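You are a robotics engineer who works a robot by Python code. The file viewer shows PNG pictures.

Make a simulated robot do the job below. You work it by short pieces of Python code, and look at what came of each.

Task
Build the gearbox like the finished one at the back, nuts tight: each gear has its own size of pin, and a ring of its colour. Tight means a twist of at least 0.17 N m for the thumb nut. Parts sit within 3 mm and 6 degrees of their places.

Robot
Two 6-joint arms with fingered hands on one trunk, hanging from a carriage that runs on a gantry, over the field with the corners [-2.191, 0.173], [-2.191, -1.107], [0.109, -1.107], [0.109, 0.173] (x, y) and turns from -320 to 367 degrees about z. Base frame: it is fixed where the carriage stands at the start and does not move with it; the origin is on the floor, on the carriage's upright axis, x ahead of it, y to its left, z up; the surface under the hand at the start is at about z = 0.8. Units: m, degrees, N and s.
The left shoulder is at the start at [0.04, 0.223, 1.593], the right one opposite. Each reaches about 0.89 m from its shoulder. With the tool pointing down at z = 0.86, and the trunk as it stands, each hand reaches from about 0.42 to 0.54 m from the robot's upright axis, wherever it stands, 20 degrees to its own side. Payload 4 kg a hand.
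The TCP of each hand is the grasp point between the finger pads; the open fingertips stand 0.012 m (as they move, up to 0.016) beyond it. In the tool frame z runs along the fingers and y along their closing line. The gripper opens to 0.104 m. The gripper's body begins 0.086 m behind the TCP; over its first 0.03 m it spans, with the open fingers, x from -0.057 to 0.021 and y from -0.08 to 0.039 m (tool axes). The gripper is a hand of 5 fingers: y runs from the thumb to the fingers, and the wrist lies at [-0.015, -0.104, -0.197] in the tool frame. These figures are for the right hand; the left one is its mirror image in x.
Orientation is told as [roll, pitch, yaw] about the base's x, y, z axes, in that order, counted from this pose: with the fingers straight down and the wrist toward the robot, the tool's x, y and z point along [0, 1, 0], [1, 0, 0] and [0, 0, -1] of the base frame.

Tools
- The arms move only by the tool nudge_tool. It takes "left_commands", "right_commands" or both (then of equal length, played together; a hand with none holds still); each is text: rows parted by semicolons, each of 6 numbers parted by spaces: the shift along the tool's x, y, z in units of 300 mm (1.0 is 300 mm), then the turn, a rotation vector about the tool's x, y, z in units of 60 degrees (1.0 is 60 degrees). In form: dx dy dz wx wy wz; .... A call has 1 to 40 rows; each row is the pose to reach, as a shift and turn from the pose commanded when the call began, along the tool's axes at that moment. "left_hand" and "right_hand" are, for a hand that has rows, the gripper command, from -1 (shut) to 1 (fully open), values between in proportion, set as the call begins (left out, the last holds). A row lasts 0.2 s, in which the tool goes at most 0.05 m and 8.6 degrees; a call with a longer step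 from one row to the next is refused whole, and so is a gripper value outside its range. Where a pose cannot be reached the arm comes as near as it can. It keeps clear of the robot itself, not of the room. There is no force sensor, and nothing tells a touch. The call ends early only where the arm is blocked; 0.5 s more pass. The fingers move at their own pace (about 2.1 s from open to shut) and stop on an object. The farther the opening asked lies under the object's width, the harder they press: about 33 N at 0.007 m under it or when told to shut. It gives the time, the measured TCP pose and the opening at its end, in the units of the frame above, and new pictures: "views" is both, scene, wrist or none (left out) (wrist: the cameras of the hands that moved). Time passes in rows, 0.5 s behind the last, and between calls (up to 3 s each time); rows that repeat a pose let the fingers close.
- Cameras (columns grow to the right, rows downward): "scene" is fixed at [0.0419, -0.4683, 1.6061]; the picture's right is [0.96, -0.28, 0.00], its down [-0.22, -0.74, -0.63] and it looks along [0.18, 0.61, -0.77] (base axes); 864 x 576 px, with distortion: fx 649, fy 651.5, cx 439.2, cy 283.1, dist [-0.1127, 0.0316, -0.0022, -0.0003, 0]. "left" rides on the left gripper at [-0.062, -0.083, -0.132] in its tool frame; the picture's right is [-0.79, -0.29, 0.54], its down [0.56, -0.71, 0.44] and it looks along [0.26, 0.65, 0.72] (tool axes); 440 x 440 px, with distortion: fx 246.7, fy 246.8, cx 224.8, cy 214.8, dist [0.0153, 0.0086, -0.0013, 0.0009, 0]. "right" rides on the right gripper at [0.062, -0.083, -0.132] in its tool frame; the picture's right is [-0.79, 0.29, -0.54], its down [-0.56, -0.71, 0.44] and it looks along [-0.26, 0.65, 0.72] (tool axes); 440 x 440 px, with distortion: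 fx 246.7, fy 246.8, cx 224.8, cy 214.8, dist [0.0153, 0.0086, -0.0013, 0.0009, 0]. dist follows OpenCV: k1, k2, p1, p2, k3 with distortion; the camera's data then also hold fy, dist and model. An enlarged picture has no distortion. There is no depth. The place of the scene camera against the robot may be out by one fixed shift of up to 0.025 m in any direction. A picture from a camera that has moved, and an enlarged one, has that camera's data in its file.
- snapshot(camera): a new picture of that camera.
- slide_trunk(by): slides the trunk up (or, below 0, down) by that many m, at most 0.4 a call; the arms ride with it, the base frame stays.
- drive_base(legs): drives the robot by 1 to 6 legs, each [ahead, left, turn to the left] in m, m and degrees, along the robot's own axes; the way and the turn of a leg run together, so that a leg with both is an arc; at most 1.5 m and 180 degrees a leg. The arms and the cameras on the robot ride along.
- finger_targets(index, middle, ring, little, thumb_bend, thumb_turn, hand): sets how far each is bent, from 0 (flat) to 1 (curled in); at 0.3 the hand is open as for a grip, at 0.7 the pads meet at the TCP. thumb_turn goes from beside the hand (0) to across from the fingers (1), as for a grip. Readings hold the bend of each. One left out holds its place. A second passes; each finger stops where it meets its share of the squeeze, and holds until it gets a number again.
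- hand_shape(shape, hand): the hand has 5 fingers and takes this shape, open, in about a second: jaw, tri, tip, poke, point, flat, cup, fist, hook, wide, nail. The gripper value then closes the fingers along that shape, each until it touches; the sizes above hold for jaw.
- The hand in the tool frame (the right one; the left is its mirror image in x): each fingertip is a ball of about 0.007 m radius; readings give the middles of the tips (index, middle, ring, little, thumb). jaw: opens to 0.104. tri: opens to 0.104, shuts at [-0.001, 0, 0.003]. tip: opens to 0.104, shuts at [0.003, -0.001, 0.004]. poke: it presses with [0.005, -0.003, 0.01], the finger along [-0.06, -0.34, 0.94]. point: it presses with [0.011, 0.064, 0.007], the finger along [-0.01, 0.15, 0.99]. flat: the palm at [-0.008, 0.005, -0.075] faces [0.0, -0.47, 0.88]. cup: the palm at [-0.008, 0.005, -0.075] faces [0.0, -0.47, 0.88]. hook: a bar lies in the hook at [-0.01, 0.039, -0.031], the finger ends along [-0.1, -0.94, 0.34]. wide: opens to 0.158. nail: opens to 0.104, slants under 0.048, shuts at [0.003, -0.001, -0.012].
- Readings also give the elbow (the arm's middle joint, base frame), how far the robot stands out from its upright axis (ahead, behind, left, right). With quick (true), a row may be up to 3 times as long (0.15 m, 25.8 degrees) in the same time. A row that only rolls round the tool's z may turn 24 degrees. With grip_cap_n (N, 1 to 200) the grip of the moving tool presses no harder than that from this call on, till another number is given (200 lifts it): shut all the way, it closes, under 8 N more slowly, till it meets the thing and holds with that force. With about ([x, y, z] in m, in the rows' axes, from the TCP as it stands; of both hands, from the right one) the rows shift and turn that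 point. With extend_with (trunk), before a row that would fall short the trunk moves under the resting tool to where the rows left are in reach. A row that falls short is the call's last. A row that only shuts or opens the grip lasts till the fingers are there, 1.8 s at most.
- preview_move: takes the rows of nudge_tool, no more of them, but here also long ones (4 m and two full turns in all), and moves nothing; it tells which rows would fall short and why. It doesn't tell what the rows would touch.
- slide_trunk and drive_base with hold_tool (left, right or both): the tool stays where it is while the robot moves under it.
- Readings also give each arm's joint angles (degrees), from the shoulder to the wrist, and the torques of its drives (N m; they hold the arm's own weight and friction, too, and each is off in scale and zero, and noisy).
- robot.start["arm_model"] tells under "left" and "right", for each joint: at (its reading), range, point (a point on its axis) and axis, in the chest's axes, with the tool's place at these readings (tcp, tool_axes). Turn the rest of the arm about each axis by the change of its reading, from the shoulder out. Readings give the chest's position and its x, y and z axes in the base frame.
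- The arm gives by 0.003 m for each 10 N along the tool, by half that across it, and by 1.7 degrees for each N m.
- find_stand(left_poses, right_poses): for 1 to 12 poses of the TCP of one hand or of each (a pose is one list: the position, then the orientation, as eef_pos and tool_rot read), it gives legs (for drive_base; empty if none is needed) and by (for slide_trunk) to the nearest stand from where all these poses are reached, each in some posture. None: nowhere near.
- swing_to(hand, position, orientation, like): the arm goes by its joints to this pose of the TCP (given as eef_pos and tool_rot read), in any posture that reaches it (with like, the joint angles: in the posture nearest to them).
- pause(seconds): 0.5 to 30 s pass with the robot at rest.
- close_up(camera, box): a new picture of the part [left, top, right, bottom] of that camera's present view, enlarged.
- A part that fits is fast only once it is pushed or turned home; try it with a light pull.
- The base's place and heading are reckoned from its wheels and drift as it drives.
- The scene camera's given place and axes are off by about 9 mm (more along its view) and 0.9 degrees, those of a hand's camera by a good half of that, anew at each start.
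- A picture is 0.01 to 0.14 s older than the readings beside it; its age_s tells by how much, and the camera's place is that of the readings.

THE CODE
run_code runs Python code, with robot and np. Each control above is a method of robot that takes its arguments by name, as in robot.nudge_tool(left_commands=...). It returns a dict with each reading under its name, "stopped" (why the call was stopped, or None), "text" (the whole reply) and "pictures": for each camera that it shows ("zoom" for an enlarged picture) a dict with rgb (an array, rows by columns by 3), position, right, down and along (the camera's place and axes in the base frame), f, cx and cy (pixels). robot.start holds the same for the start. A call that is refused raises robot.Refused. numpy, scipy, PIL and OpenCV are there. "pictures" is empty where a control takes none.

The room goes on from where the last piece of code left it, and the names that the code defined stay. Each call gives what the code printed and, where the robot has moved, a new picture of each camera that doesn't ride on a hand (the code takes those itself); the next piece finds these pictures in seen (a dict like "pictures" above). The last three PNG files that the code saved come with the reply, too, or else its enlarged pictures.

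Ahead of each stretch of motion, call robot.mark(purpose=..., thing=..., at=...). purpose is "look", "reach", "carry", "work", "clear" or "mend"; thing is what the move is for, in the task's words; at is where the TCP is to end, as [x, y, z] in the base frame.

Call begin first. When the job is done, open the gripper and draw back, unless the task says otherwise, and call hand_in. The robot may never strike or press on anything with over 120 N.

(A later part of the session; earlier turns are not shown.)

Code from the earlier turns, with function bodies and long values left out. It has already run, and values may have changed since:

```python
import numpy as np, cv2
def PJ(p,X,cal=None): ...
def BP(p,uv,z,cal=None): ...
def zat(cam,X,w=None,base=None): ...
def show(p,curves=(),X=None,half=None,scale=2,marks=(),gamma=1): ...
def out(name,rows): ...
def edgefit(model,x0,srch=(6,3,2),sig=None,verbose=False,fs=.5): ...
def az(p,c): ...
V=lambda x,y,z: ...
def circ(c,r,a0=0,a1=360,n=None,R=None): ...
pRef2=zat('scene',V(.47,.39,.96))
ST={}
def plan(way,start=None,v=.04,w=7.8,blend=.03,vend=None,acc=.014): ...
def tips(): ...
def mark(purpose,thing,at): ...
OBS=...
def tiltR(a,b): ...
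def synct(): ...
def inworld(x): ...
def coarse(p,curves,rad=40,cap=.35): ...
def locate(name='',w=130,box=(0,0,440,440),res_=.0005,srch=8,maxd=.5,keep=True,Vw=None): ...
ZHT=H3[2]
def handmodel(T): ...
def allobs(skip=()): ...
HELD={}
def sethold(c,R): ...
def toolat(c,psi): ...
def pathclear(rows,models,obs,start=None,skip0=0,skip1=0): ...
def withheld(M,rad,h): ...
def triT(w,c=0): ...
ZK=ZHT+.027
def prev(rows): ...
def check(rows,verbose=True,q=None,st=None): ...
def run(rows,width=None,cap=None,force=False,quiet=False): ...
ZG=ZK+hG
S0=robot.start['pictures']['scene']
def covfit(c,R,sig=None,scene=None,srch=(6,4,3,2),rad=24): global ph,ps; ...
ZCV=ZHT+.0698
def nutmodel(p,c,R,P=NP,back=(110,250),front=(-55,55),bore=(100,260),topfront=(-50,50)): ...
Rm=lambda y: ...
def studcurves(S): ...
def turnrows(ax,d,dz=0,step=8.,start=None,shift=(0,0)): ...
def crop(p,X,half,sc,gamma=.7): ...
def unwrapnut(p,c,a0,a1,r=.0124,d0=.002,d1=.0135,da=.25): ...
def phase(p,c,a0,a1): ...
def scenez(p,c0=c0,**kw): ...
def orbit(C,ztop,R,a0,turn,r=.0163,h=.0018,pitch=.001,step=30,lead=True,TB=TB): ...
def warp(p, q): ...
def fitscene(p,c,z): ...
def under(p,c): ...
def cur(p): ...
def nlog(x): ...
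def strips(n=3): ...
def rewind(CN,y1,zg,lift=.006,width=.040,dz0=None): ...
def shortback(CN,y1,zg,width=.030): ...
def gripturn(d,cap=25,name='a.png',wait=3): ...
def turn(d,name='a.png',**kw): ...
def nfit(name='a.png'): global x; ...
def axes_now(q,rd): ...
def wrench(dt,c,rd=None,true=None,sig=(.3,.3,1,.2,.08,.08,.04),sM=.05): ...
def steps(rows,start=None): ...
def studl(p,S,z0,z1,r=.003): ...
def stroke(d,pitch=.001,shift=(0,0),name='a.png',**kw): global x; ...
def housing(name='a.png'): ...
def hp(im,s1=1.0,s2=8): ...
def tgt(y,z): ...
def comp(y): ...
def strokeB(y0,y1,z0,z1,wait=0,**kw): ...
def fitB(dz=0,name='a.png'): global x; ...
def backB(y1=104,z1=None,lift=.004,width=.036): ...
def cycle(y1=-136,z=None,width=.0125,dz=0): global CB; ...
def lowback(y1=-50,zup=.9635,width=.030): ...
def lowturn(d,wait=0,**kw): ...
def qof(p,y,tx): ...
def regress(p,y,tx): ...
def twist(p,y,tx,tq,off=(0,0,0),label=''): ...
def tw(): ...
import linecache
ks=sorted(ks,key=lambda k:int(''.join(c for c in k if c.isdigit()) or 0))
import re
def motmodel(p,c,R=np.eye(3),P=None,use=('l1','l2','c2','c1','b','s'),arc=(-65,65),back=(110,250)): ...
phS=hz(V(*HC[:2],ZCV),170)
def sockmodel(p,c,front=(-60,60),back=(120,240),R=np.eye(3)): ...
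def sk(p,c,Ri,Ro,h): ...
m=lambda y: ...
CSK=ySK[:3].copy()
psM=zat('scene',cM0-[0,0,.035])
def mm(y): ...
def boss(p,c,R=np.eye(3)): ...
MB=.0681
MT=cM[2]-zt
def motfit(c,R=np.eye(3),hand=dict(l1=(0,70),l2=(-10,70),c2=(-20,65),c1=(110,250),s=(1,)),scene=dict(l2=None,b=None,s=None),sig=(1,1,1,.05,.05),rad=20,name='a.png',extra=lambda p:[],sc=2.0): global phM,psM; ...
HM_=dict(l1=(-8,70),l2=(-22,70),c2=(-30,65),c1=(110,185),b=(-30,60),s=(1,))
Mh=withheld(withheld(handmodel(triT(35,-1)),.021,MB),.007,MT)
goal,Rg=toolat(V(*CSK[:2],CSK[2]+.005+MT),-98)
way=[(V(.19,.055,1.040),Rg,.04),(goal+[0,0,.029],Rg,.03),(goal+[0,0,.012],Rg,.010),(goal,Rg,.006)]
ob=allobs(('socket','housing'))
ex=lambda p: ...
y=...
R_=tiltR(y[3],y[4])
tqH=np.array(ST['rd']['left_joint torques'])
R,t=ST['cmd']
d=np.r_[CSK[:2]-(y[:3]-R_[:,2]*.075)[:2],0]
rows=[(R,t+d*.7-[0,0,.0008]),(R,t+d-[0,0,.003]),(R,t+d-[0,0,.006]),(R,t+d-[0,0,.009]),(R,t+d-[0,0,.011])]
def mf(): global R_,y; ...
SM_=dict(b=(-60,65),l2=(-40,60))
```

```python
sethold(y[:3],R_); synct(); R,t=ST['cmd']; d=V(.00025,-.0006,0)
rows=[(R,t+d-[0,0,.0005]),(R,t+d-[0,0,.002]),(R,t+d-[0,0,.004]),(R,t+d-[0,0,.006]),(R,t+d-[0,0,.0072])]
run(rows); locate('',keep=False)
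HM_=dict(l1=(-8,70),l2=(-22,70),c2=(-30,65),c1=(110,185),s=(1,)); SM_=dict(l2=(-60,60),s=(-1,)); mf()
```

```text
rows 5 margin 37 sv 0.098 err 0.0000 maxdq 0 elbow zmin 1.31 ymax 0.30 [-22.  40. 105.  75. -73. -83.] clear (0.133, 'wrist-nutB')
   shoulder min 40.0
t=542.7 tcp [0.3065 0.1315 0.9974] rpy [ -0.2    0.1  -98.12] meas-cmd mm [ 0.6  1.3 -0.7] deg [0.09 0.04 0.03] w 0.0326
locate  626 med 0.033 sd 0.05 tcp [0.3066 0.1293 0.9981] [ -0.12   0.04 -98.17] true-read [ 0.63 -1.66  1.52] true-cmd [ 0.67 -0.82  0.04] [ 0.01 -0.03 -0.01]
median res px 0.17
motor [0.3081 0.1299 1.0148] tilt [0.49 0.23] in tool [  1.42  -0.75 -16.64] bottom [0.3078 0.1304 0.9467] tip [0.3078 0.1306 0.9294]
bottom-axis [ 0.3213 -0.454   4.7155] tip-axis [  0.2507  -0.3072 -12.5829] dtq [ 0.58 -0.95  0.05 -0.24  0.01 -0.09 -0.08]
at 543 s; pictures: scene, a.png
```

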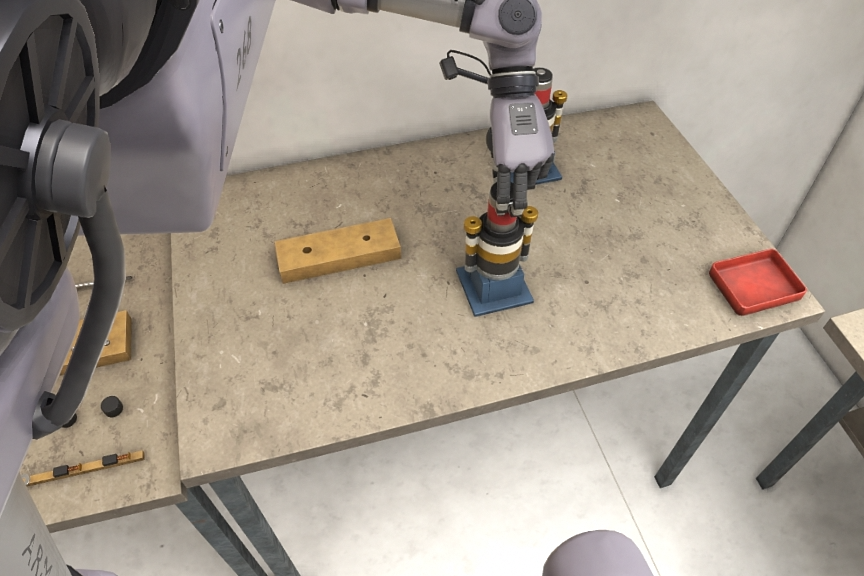

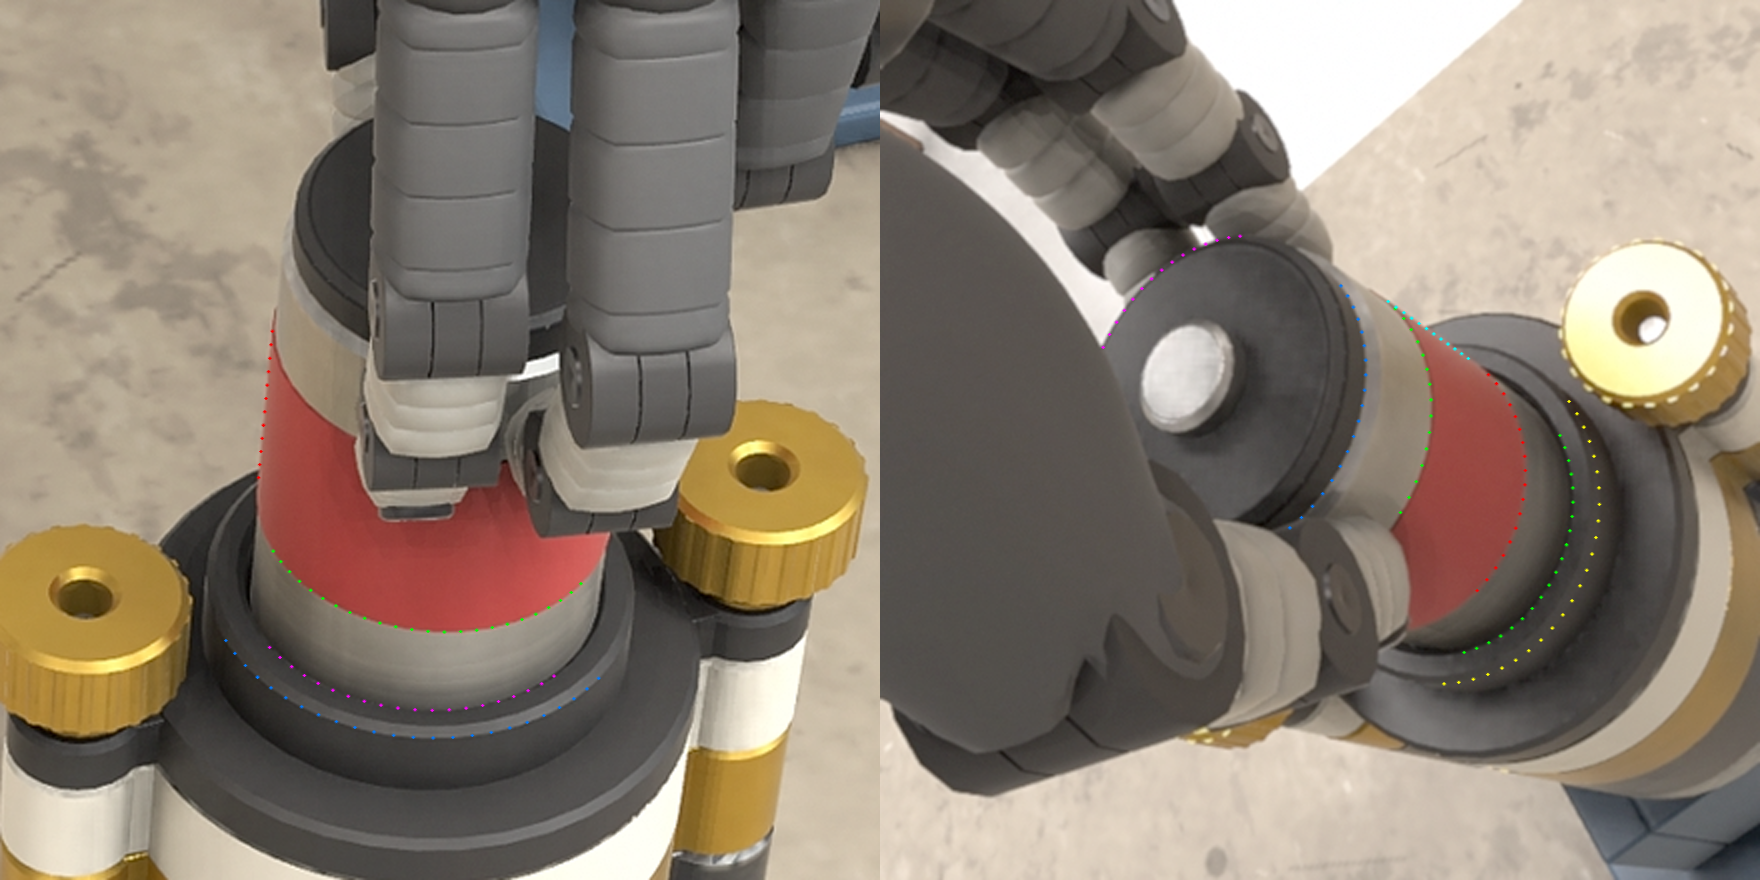

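```python
sethold(y[:3],R_); synct(); R,t=ST['cmd']; d=V(-.0003,.0004,0)
rows=[(R,t+d*.6-[0,0,.0015]),(R,t+d-[0,0,.0035]),(R,t+d-[0,0,.0055]),(R,t+d-[0,0,.007]),(R,t+d-[0,0,.008])]
mark('work','motor',t+d-[0,0,.005]); run(rows); locate('',keep=False); mf(); tips()
```

```text
rows 5 margin 39 sv 0.102 err 0.0000 maxdq 0 elbow zmin 1.30 ymax 0.29 [-21.  39. 104.  74. -74. -84.] clear (0.126, 'wrist-nutB')
   shoulder min 38.5
t=544.0 tcp [0.3065 0.13   0.9937] rpy [ -0.1   -0.2  -98.12] meas-cmd mm [0.2 0.2 3.6] deg [-0.24  0.01  0.05] w 0.0305
locate  564 med 0.034 sd 0.05 tcp [0.3062 0.1296 0.9935] [ -0.11  -0.11 -98.19] true-read [-0.1  -0.78 -0.36] true-cmd [-0.1  -0.16  3.4 ] [-0.15  0.01 -0.03]
median res px 0.18
motor [0.3076 0.1308 1.0105] tilt [0.22 0.24] in tool [  1.22  -1.35 -16.95] bottom [0.3073 0.131  0.9424] tip [0.3072 0.1311 0.9251]
bottom-axis [-0.2051  0.1333  0.4196] tip-axis [ -0.2789   0.2001 -16.8793] dtq [-0.98 -0.85 -0.03 -2.78 -0.96  0.54 -0.24]
tips [[-6.2, 21.0, 3.6], [10.0, 22.4, 3.3], [27.5, -5.3, -65.7], [42.9, -6.9, -71.2], [-0.1, -25.5, 2.5]] bend [0.6, 0.59, 1.0, 1.0, 0.57, 1.0]
at 544 s; pictures: scene, a.png
```

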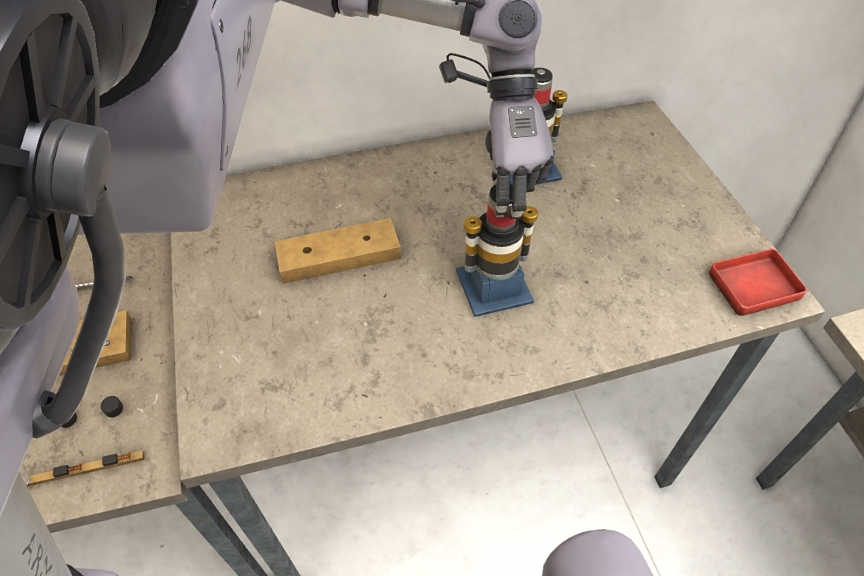

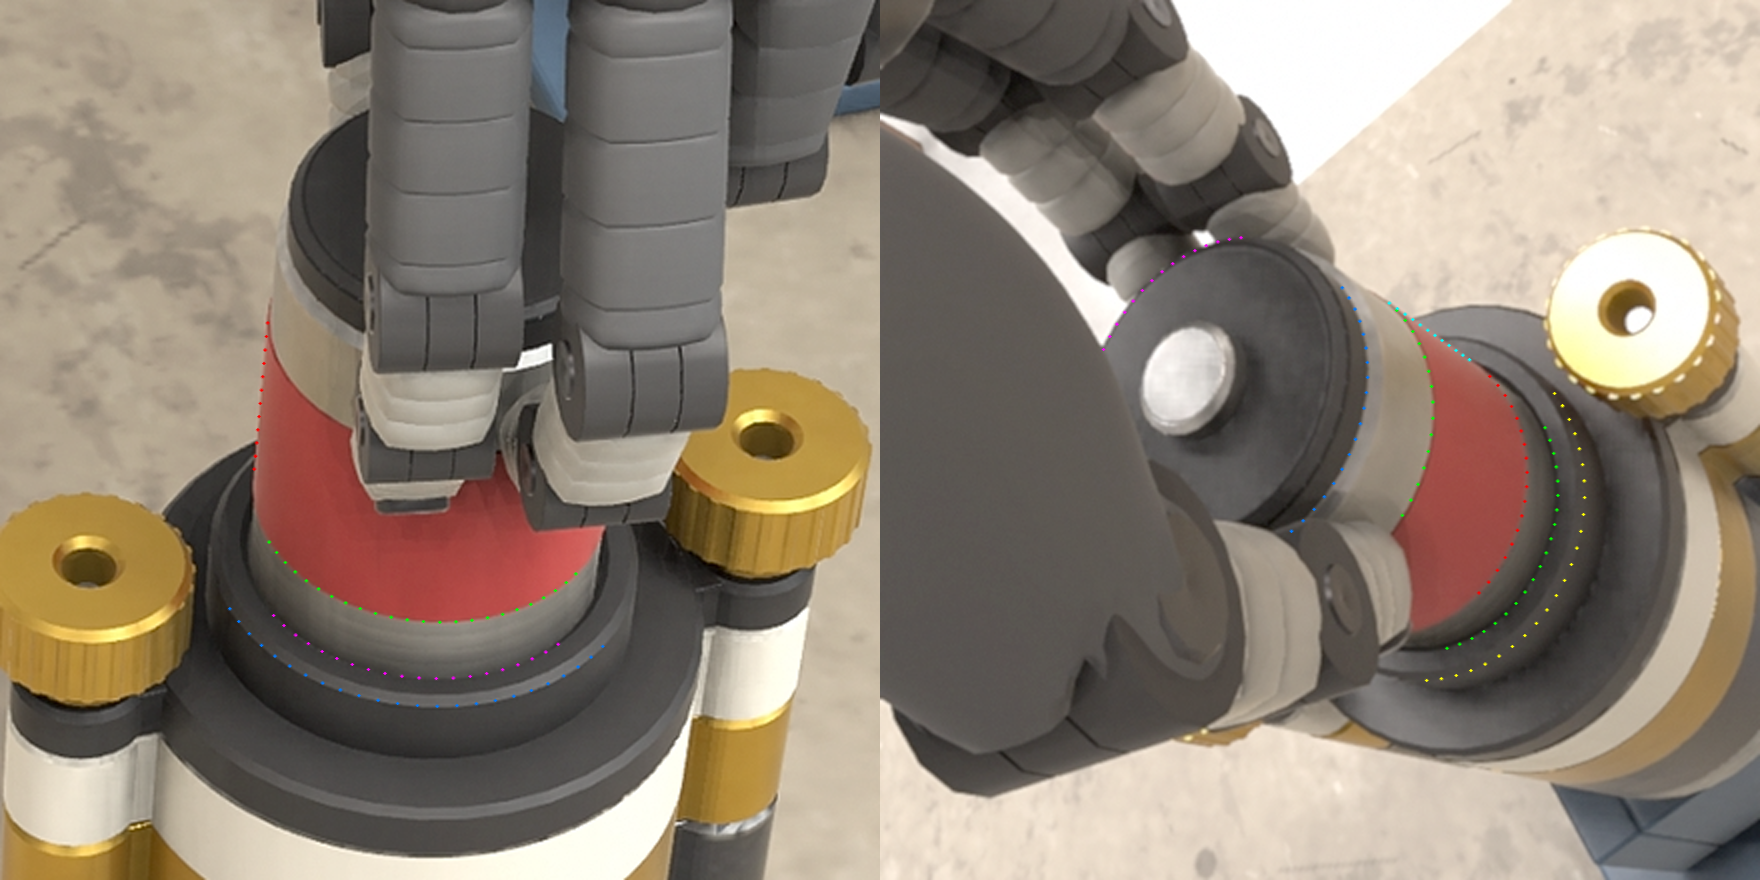

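```python
def rim(p,c): a=az(p,c); return [circ(c+[0,0,.009],.0259,a-65,a+65),circ(c+[0,0,.010],.0223,a-50,a+50),circ(c,.0259,a-50,a+50)]
def depth(p,c0,use):
    m=lambda v:[(p,q) for q in rim(p,V(v[0],v[1],CSK[2]))+motmodel(p,V(v[0],v[1],v[2]),use=use)]
    c=BP(p,PJ(p,c0)+coarse(p,rim(p,c0),14),c0[2])
    v=edgefit(m,[c[0],c[1],CSK[2]+MB],srch=(6,4,3,2),verbose=True); print(v[:2],'motor bottom above floor %.2f'%((v[2]-MB-CSK[2])*1e3))
    return show(p,[q for _,q in m(v)],V(v[0],v[1],CSK[2]+.025),190,2.3,gamma=.7)
out('a.png',[[depth(pRef2,V(.469,.39,CSK[2]),dict(l1=None,l2=None,c2=None,c1=None,s=None)),depth(psM,CSK,SM_)]])
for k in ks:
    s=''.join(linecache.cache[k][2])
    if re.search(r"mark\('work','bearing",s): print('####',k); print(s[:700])
```

```text
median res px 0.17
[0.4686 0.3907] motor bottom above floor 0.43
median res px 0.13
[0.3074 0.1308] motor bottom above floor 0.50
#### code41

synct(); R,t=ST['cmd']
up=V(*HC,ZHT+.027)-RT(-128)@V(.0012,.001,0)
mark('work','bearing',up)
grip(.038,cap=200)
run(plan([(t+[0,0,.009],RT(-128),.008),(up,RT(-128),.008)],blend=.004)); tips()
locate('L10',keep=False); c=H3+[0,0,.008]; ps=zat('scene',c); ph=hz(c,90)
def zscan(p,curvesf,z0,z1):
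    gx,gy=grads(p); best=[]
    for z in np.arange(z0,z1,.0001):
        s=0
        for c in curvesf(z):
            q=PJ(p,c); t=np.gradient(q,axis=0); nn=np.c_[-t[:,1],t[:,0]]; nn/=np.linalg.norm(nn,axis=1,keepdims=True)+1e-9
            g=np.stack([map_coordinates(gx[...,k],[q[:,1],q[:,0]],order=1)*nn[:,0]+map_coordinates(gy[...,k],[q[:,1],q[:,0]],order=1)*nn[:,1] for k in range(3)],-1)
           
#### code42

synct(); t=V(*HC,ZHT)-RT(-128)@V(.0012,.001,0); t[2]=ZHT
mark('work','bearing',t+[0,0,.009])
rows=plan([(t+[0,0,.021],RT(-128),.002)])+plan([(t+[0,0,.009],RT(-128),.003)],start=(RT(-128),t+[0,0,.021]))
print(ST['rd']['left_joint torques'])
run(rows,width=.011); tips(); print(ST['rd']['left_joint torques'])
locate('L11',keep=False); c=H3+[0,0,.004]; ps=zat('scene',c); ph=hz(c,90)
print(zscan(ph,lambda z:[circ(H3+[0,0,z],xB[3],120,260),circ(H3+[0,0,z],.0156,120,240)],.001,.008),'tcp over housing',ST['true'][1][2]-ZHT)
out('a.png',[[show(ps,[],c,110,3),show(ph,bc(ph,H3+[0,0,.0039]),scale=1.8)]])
at 544 s; pictures: a.png
```

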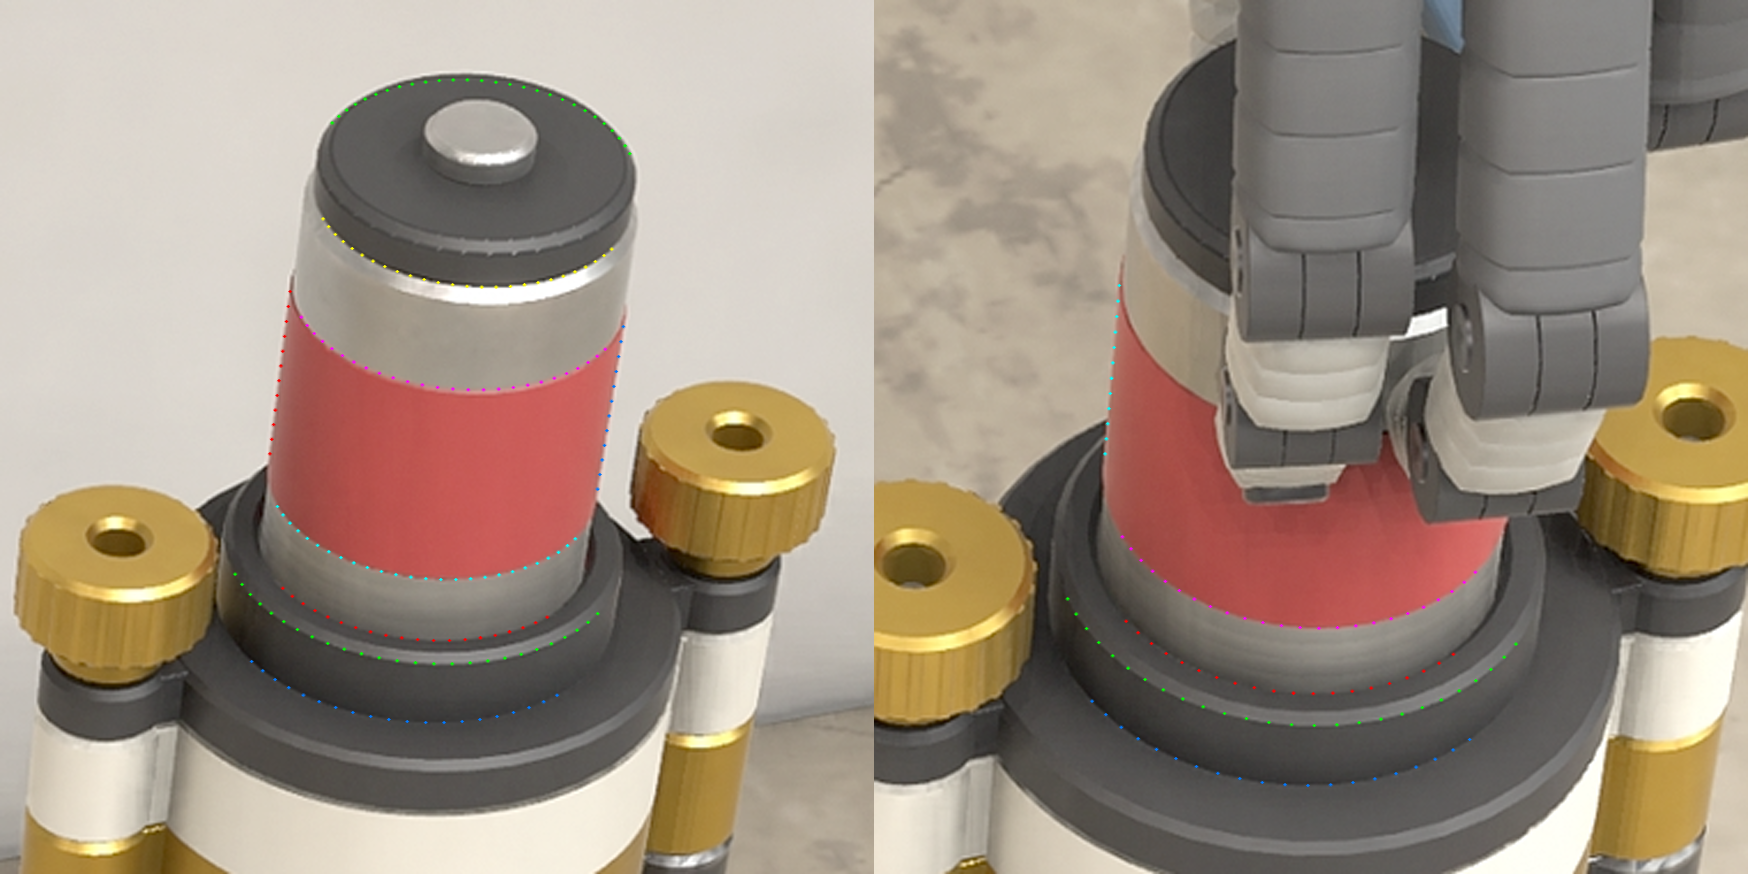

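```python
R,t=ST['cmd']; tP=t.copy(); zHome=y[2]
mark('work','motor',t+[0,0,.0054]); run([(R,t+[0,0,.002]),(R,t+[0,0,.004]),(R,t+[0,0,.0054])]); locate('',keep=False); mf(); print('motor rose',(y[2]-zHome)*1e3)
```

```text
rows 3 margin 39 sv 0.103 err 0.0000 maxdq 1 elbow zmin 1.30 ymax 0.29 [-21.  39. 105.  74. -73. -83.] clear (0.128, 'wrist-nutB')
   shoulder min 38.8
t=544.8 tcp [0.3069 0.1313 0.9944] rpy [ -0.2    0.   -98.22] meas-cmd mm [ 0.6  1.5 -1.1] deg [-0.03  0.08 -0.05] w 0.0301
locate  600 med 0.030 sd 0.05 tcp [0.3061 0.1297 0.9941] [ -0.12  -0.12 -98.15] true-read [-0.25 -1.2  -0.78] true-cmd [-0.21 -0.07 -1.45] [-0.15  0.02  0.02]
median res px 0.18
motor [0.3076 0.1308 1.0105] tilt [0.15 0.29] in tool [  1.34  -1.31 -16.43] bottom [0.3073 0.131  0.9424] tip [0.3072 0.131  0.9251]
bottom-axis [-0.2425  0.0774  0.4521] tip-axis [ -0.3286   0.1226 -16.8469] dtq [ 0.61 -0.69  0.11 -0.15 -0.06 -0.38 -0.03]
motor rose 0.032545126670946445
at 545 s; pictures: scene, a.png
```

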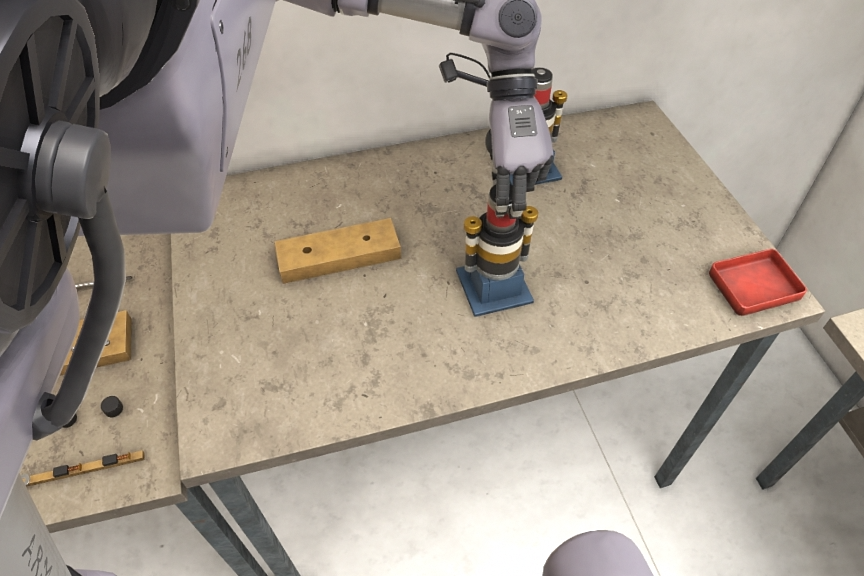

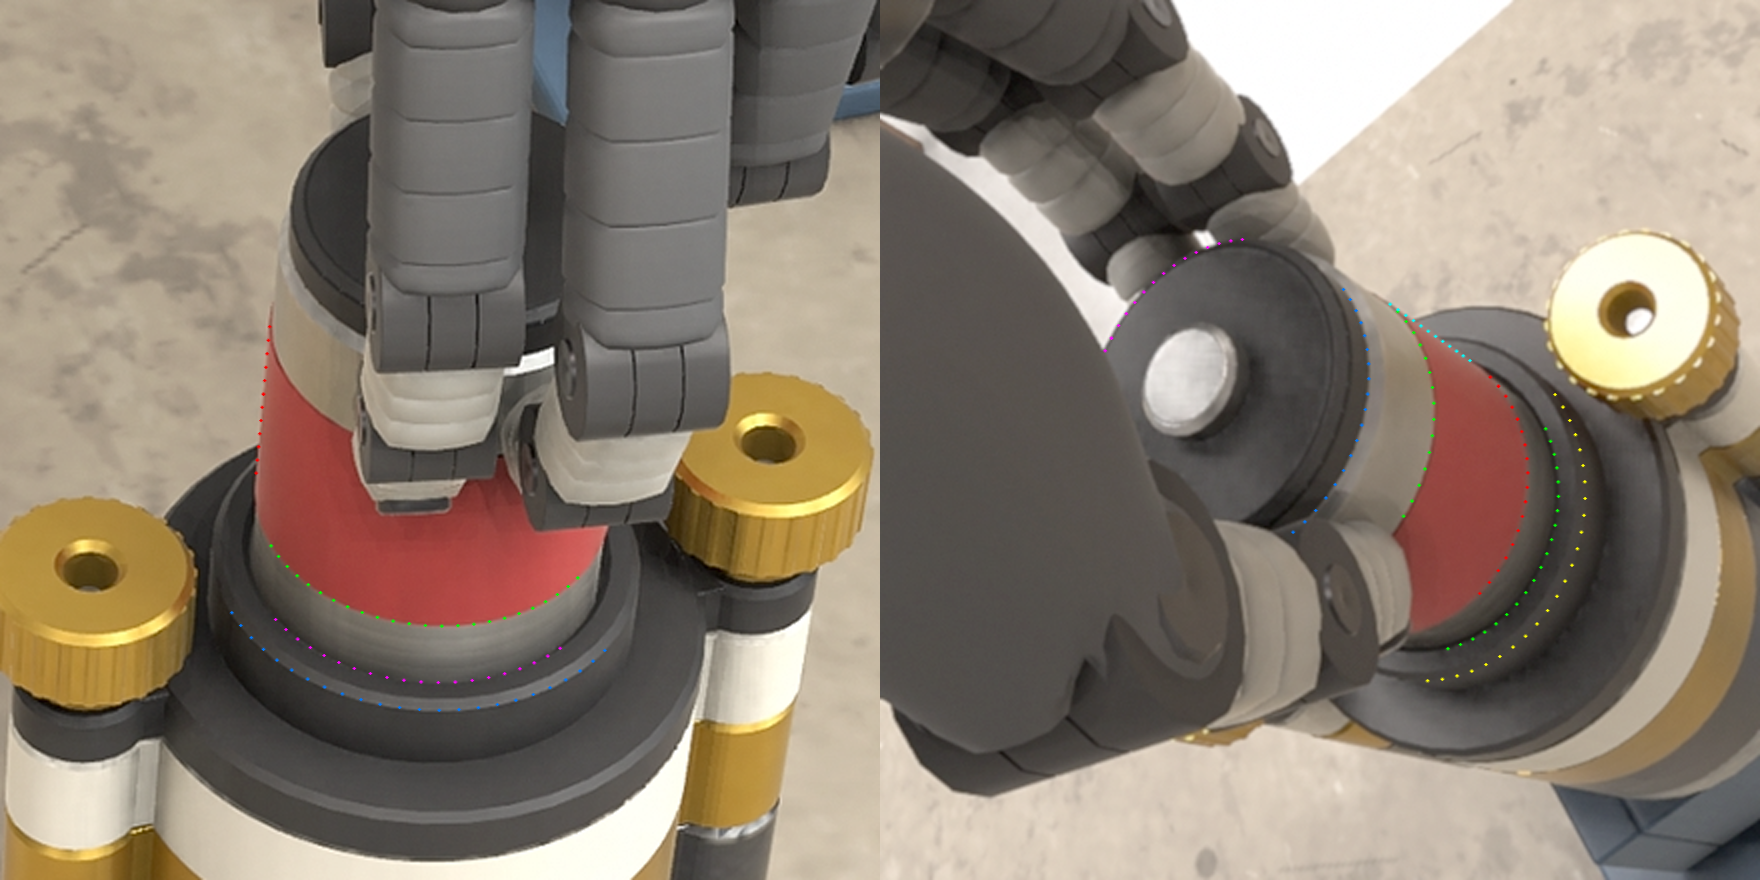

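```python
R,t=ST['cmd']; mark('work','motor',t+[0,0,.002]); run([(R,t+[0,0,.001]),(R,t+[0,0,.002])]); locate('',keep=False); mf(); print('motor rose',(y[2]-zHome)*1e3)
depth(psM,CSK,SM_);
```

```text
rows 2 margin 39 sv 0.102 err 0.0000 maxdq 0 elbow zmin 1.31 ymax 0.29 [-21.  40. 105.  74. -73. -83.] clear (0.132, 'wrist-nutB')
   shoulder min 39.7
t=545.2 tcp [0.3067 0.1312 0.9947] rpy [ -0.2    0.   -98.12] meas-cmd mm [ 0.4  1.4 -2.8] deg [-0.03  0.08  0.05] w 0.03
locate  608 med 0.031 sd 0.05 tcp [0.3057 0.1295 0.9947] [ -0.12  -0.05 -98.14] true-read [-0.38 -1.21 -0.33] true-cmd [-0.53 -0.18 -2.79] [-0.08  0.01  0.03]
median res px 0.18
motor [0.3076 0.1308 1.0105] tilt [0.13 0.25] in tool [  1.6   -1.46 -15.79] bottom [0.3073 0.1309 0.9424] tip [0.3072 0.131  0.9251]
bottom-axis [-0.2512  0.0482  0.4668] tip-axis [ -0.3275   0.0885 -16.8321] dtq [ 1.21 -0.54 -0.04  0.6   0.45 -0.55  0.03]
motor rose 0.04756363675029185
median res px 0.13
[0.3074 0.1308] motor bottom above floor 0.50
at 545 s; pictures: scene, a.png
```

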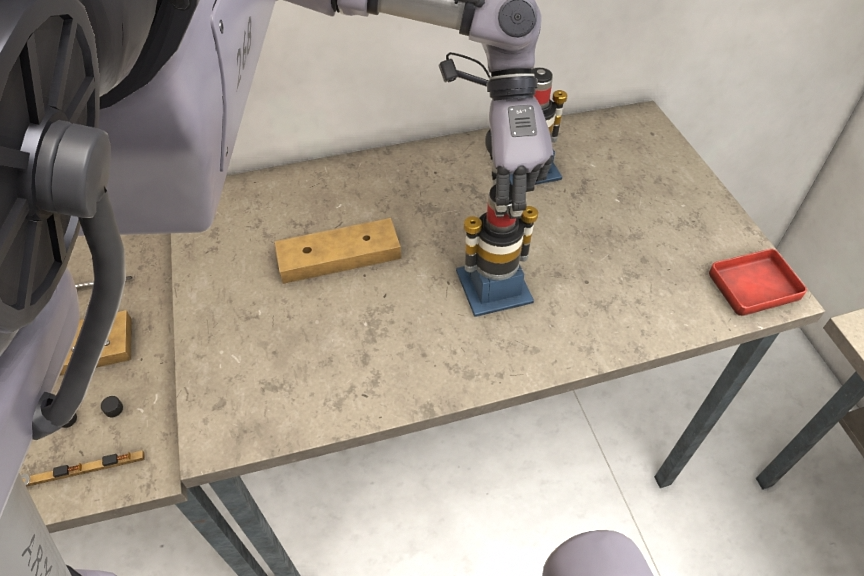

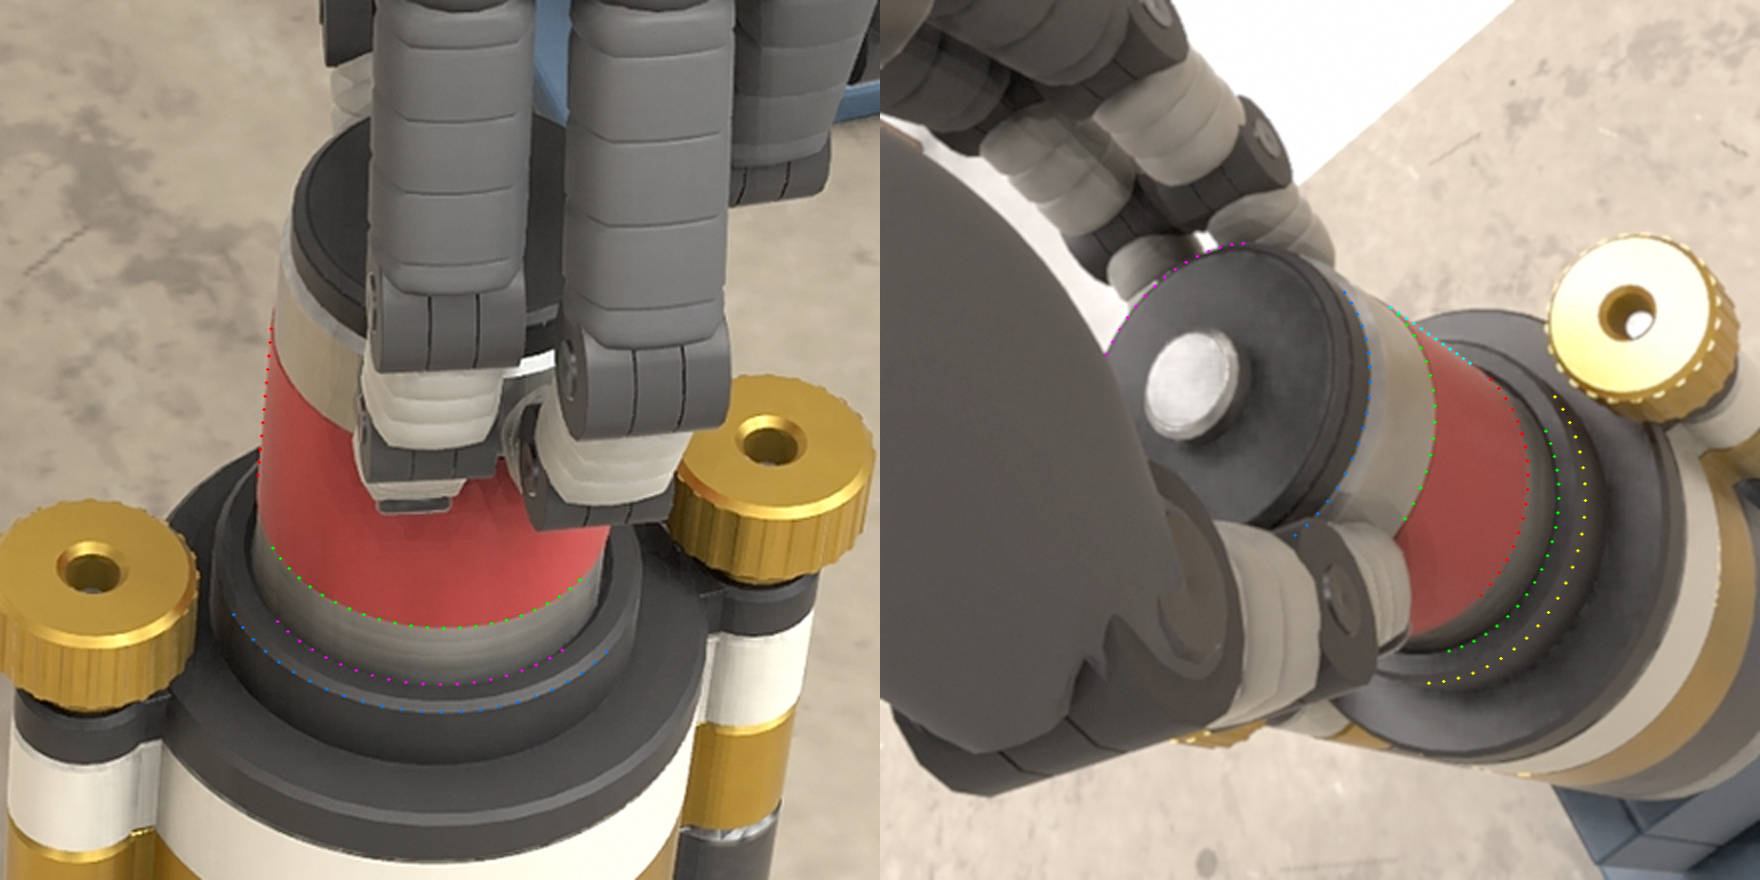

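```python
OBS['motor']=(CSK[:2].copy(),.0212,1.0085); OBS['boss']=(CSK[:2].copy(),.007,1.012)
R,t=ST['cmd']; end=V(.17,.06,1.075)
rows=[(R,t-[0,0,.002]),(R,t-[0,0,.002]),(R,t-[0,0,.001])]
rows+=plan([(t+[0,0,.052],R,.022),(end,R,.04)],start=rows[-1],blend=.02,w=7.4)
print(len(rows),steps(rows),pathclear(rows[3:],[handmodel(triT(56,-.5)),handmodel(triT(104,0))],allobs(),start=rows[2])); w_=check(rows,True); print(prev(rows))
assert w_[0]>1 and steps(rows)[0]<.049
mark('clear','motor',end); run(rows,width=.104,cap=200); tips()
pF=zat('scene',V(*CSK[:2],.915),w=230); pG=zat('scene',V(.4686,.3907,.915),w=200)
out('a.png',[[show(pF,[],V(*CSK[:2],.915),280,1.55),show(pG,[],V(.4686,.3907,.915),280,1.55)]])
```

```text
11 (np.float64(0.03956774065862884), np.float64(1.169080972117422e-16)) (6, 'motor', 0)
rows 11 margin 5 sv 0.053 err 0.0000 maxdq 7 elbow zmin 1.30 ymax 0.35 [-49.  42. 139.  59. -63. -63.] clear (0.082, 'wrist-motor')
   shoulder min 39.5
every row is in reach
left fingertips at the last pose, as now bent (base frame): [[0.161, 0.041, 1.071], [0.177, 0.037, 1.07], [0.198, 0.061, 1.14], [0.215, 0.061, 1.145], [0.174, 0.085, 1.072]]
rows 11 margin 5 sv 0.053 err 0.0000 maxdq 7 elbow zmin 1.30 ymax 0.35 [-49.  42. 139.  59. -63. -63.] clear (0.082, 'wrist-motor')
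   shoulder min 39.5
t=547.9 tcp [0.1697 0.0612 1.0739] rpy [ -0.1    0.1  -98.12] meas-cmd mm [-0.3  1.2 -1.1] deg [ 0.06 -0.03  0.05] w 0.1022
tips [[-11.1, 57.7, 2.5], [9.7, 59.3, 4.2], [26.3, -6.9, -54.7], [41.6, -8.9, -61.4], [0.0, -59.5, 2.0]] bend [0.31, 0.3, 0.95, 0.96, 0.3, 0.98]
at 548 s; pictures: scene, a.png
```

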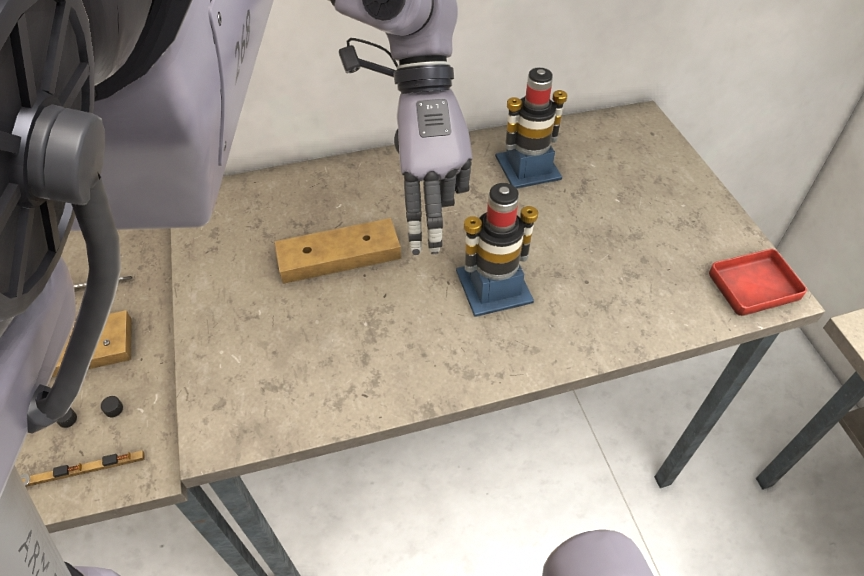

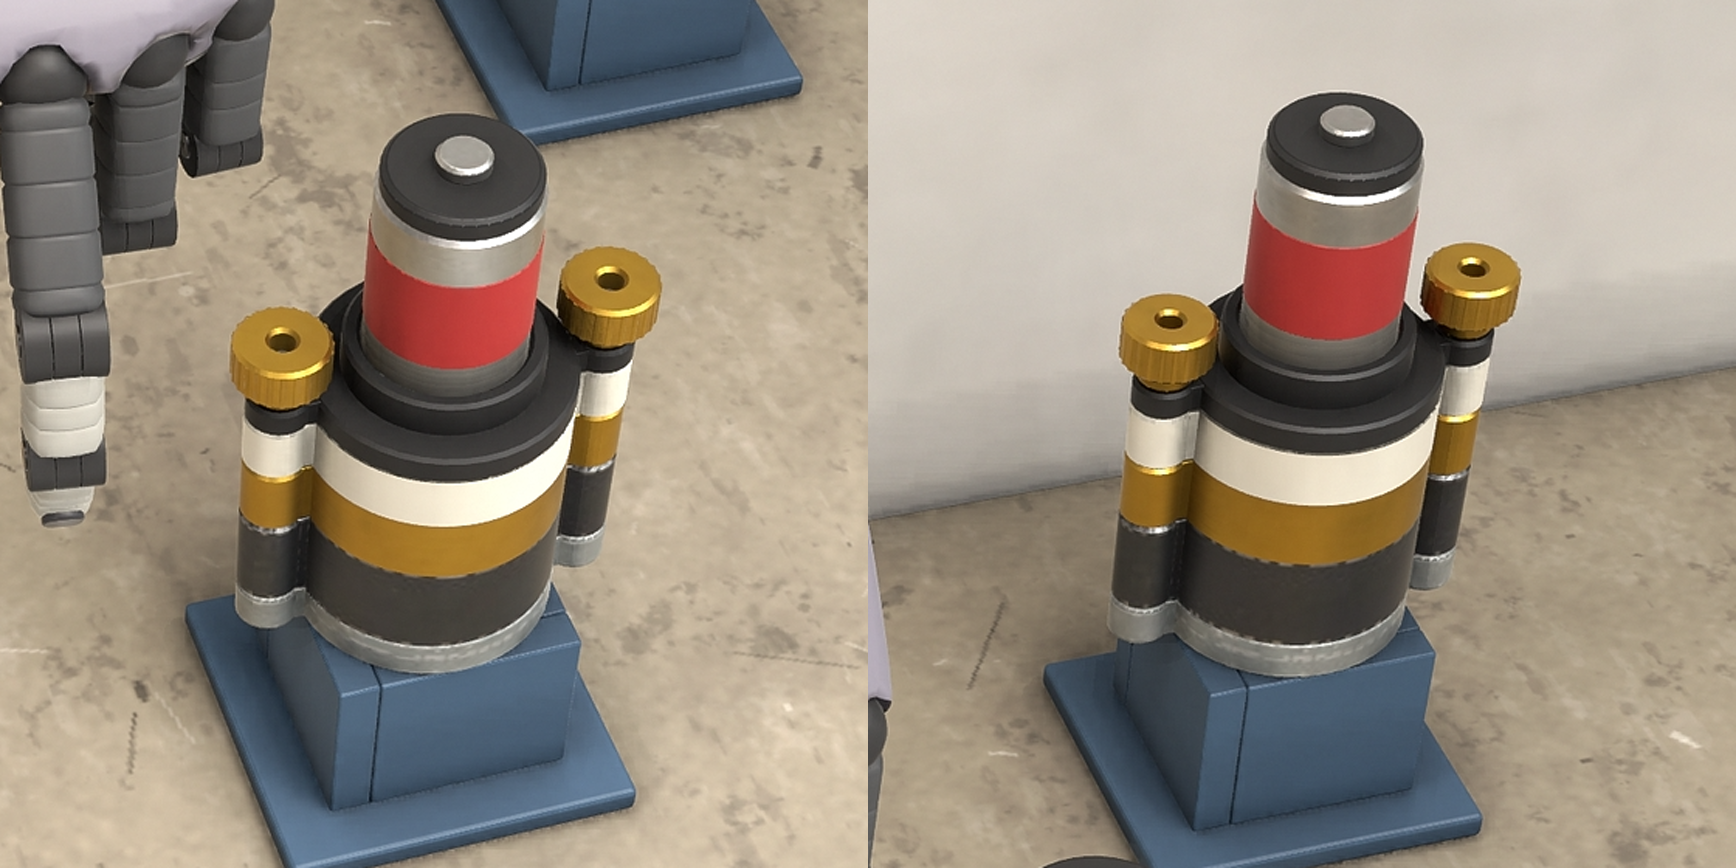

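```python
ims=[]
for nm,c0 in (('mine',CSK),('ref',V(.4686,.3907,CSK[2]))):
    p=zat('scene',c0+[0,0,.02]); print(nm); depth(p,c0,dict(l1=None,l2=None,c2=None,s=None))
    p2=zat('scene',c0-[0,0,.02]); cur_=[]
    a=az(p2,c0)
    zs_=[]
    for z0 in (ZCV-.008,ZG,ZK,ZHT):
        v=edgefit(lambda v:[(p2,circ(V(c0[0],c0[1],v[0]),.035,a-45,a+45))],[z0],srch=(5,3,2)); zs_.append(v[0]); cur_.append(circ(V(c0[0],c0[1],v[0]),.035,a-45,a+45))
    print('  joints above housing mm',np.round((np.array(zs_)-ZHT)*1e3,1))
    for s in (-1,1):
        c=V(c0[0]+s*.043,c0[1],ZHT+.0885)
        m=lambda v:[(p2,q) for q in nutmodel(p2,V(v[0],c[1],v[1]),np.eye(3),back=(140,220),front=(-45,45),topfront=(-45,45))]
        v=edgefit(m,[c[0],c[2]],srch=(6,4,3,2)); print('  nut',s,'dx %.1f top %.2f'%((v[0]-c0[0])*1e3,(v[1]-ZHT)*1e3)); cur_+=[q for _,q in m(v)]
    ims.append(show(p2,cur_,c0-[0,0,.02],280,1.55,gamma=.8))
out('a.png',[ims]); out('b.png',[[S0['rgb'],robot.snapshot(camera='scene')['pictures']['scene']['rgb']]])
```

```text
mine
median res px 0.21
[0.3075 0.1308] motor bottom above floor 0.40
  joints above housing mm [62.7 46.7 27.   0.4]
  nut -1 dx -43.2 top 89.59
  nut 1 dx 43.6 top 87.33
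ref
median res px 0.13
[0.4686 0.3907] motor bottom above floor 0.39
  joints above housing mm [62.4 46.3 26.7 -0.6]
  nut -1 dx -43.0 top 88.59
  nut 1 dx 43.0 top 88.42
at 548 s; pictures: a.png, b.png
```

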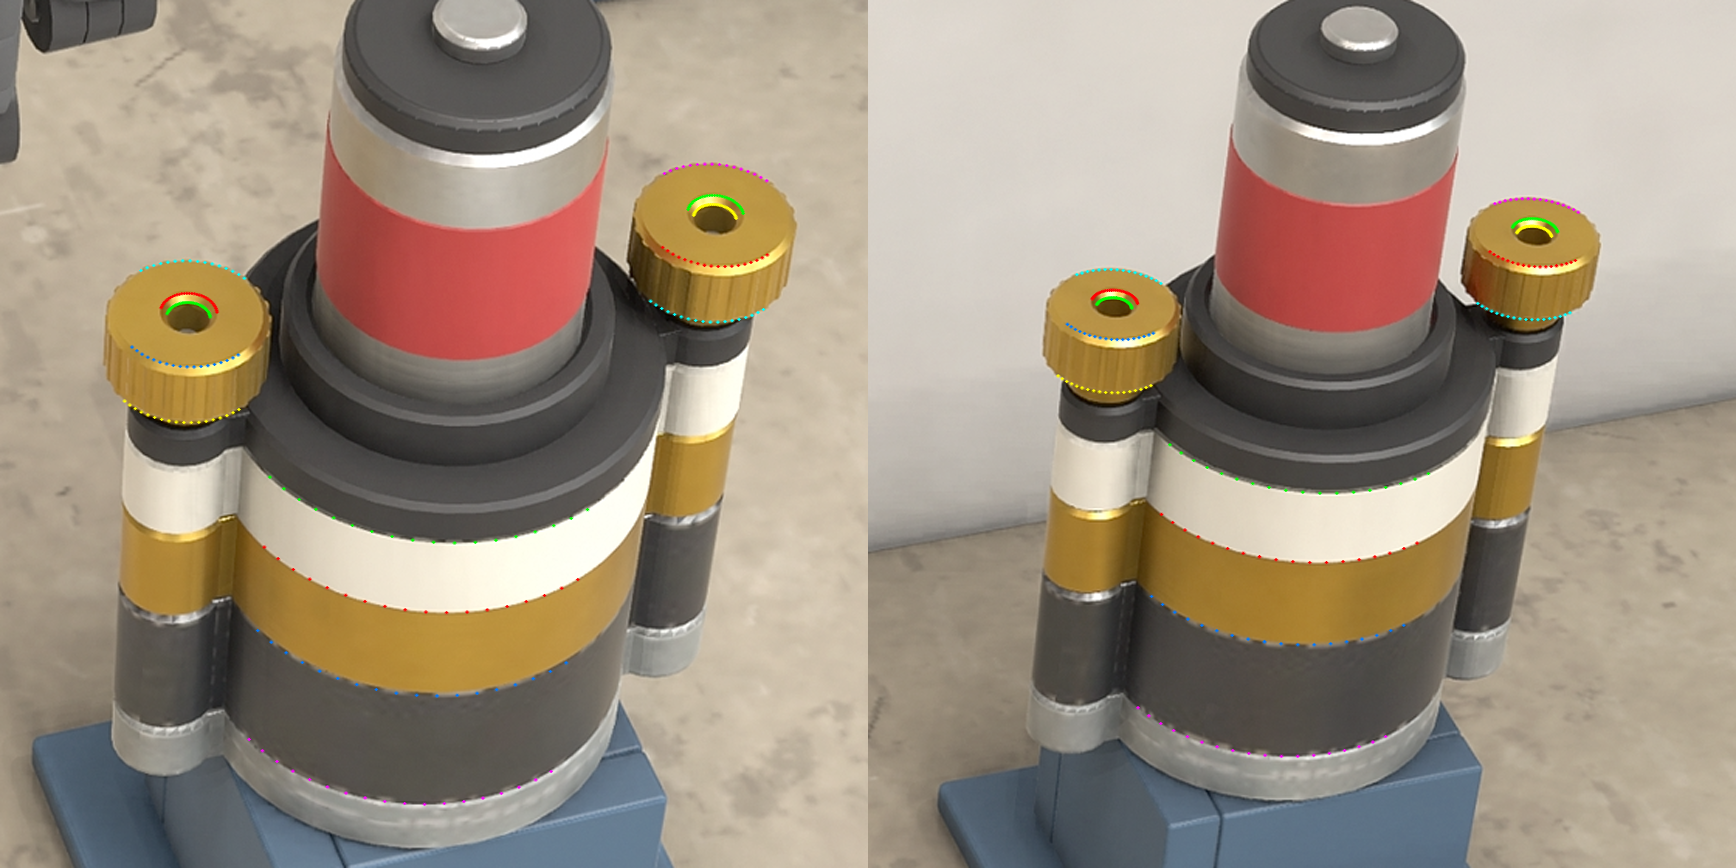

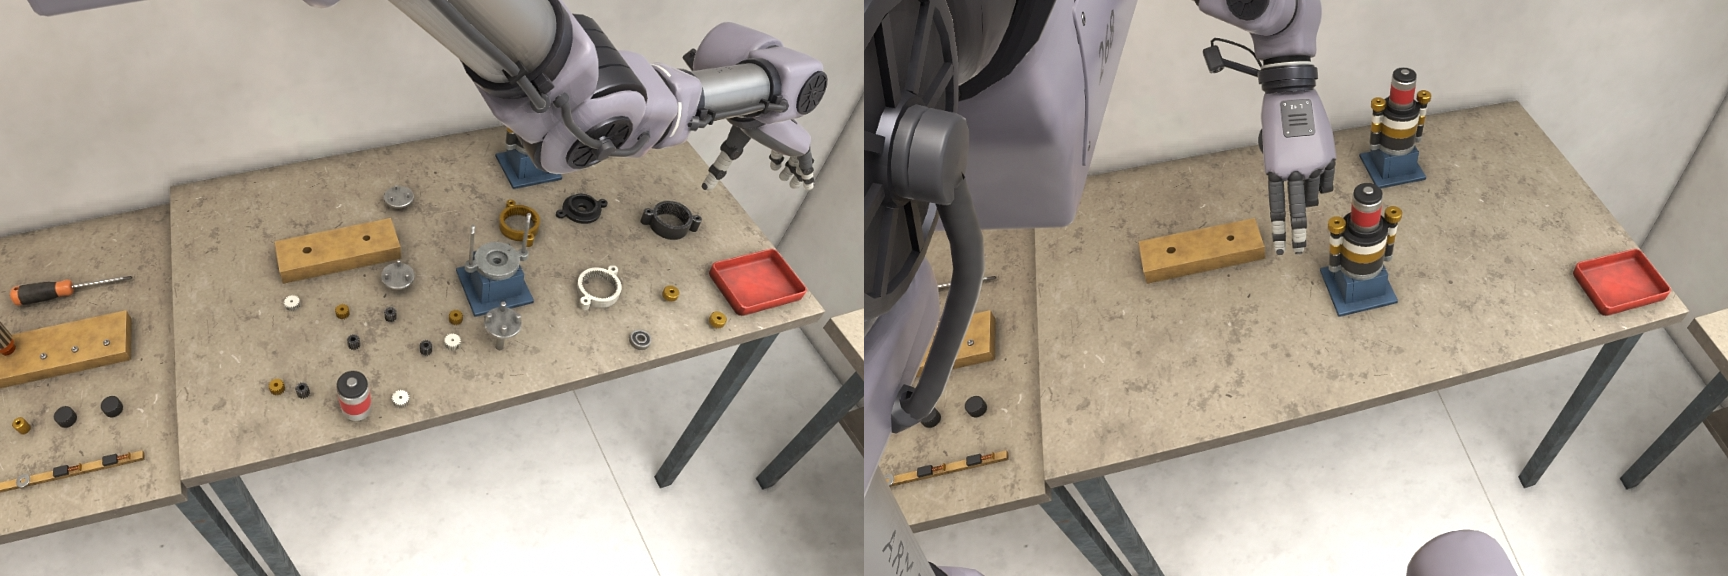

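```python
pN=zat('scene',CSK-[0,0,.0]); ims=[]
for s,c in ((-1,V(.2646,.1318,ZHT+.0885)),(1,V(.3506,.130,ZHT+.0885))):
    def m(v):
        a=az(phS,v); b=az(pN,v)
        return [(pN,q) for q in nutmodel(pN,v,np.eye(3),back=(140,220),front=(-45,45),topfront=(-45,45))]+[(phS,q) for q in nutmodel(phS,v,np.eye(3),back=None,front=(-20,45),topfront=(-35,45))]
    v=edgefit(m,c,srch=(5,3,2),verbose=True); print(s,v,'top %.2f'%((v[2]-ZHT)*1e3),'from socket',np.round((v-CSK)[:2]*1e3,1))
    ims.append([show(pN,[q for p,q in m(v) if p is pN],v-[0,0,.005],70,4),show(phS,[q for p,q in m(v) if p is phS],v-[0,0,.005],56,5)])
out('a.png',ims)
```

```text
median res px 0.14
-1 [0.2648 0.1322 0.9599] top 88.30 from socket [-42.7   1.3]
median res px 0.17
1 [0.3507 0.1301 0.9599] top 88.28 from socket [43.2 -0.8]
at 548 s; pictures: a.png
```

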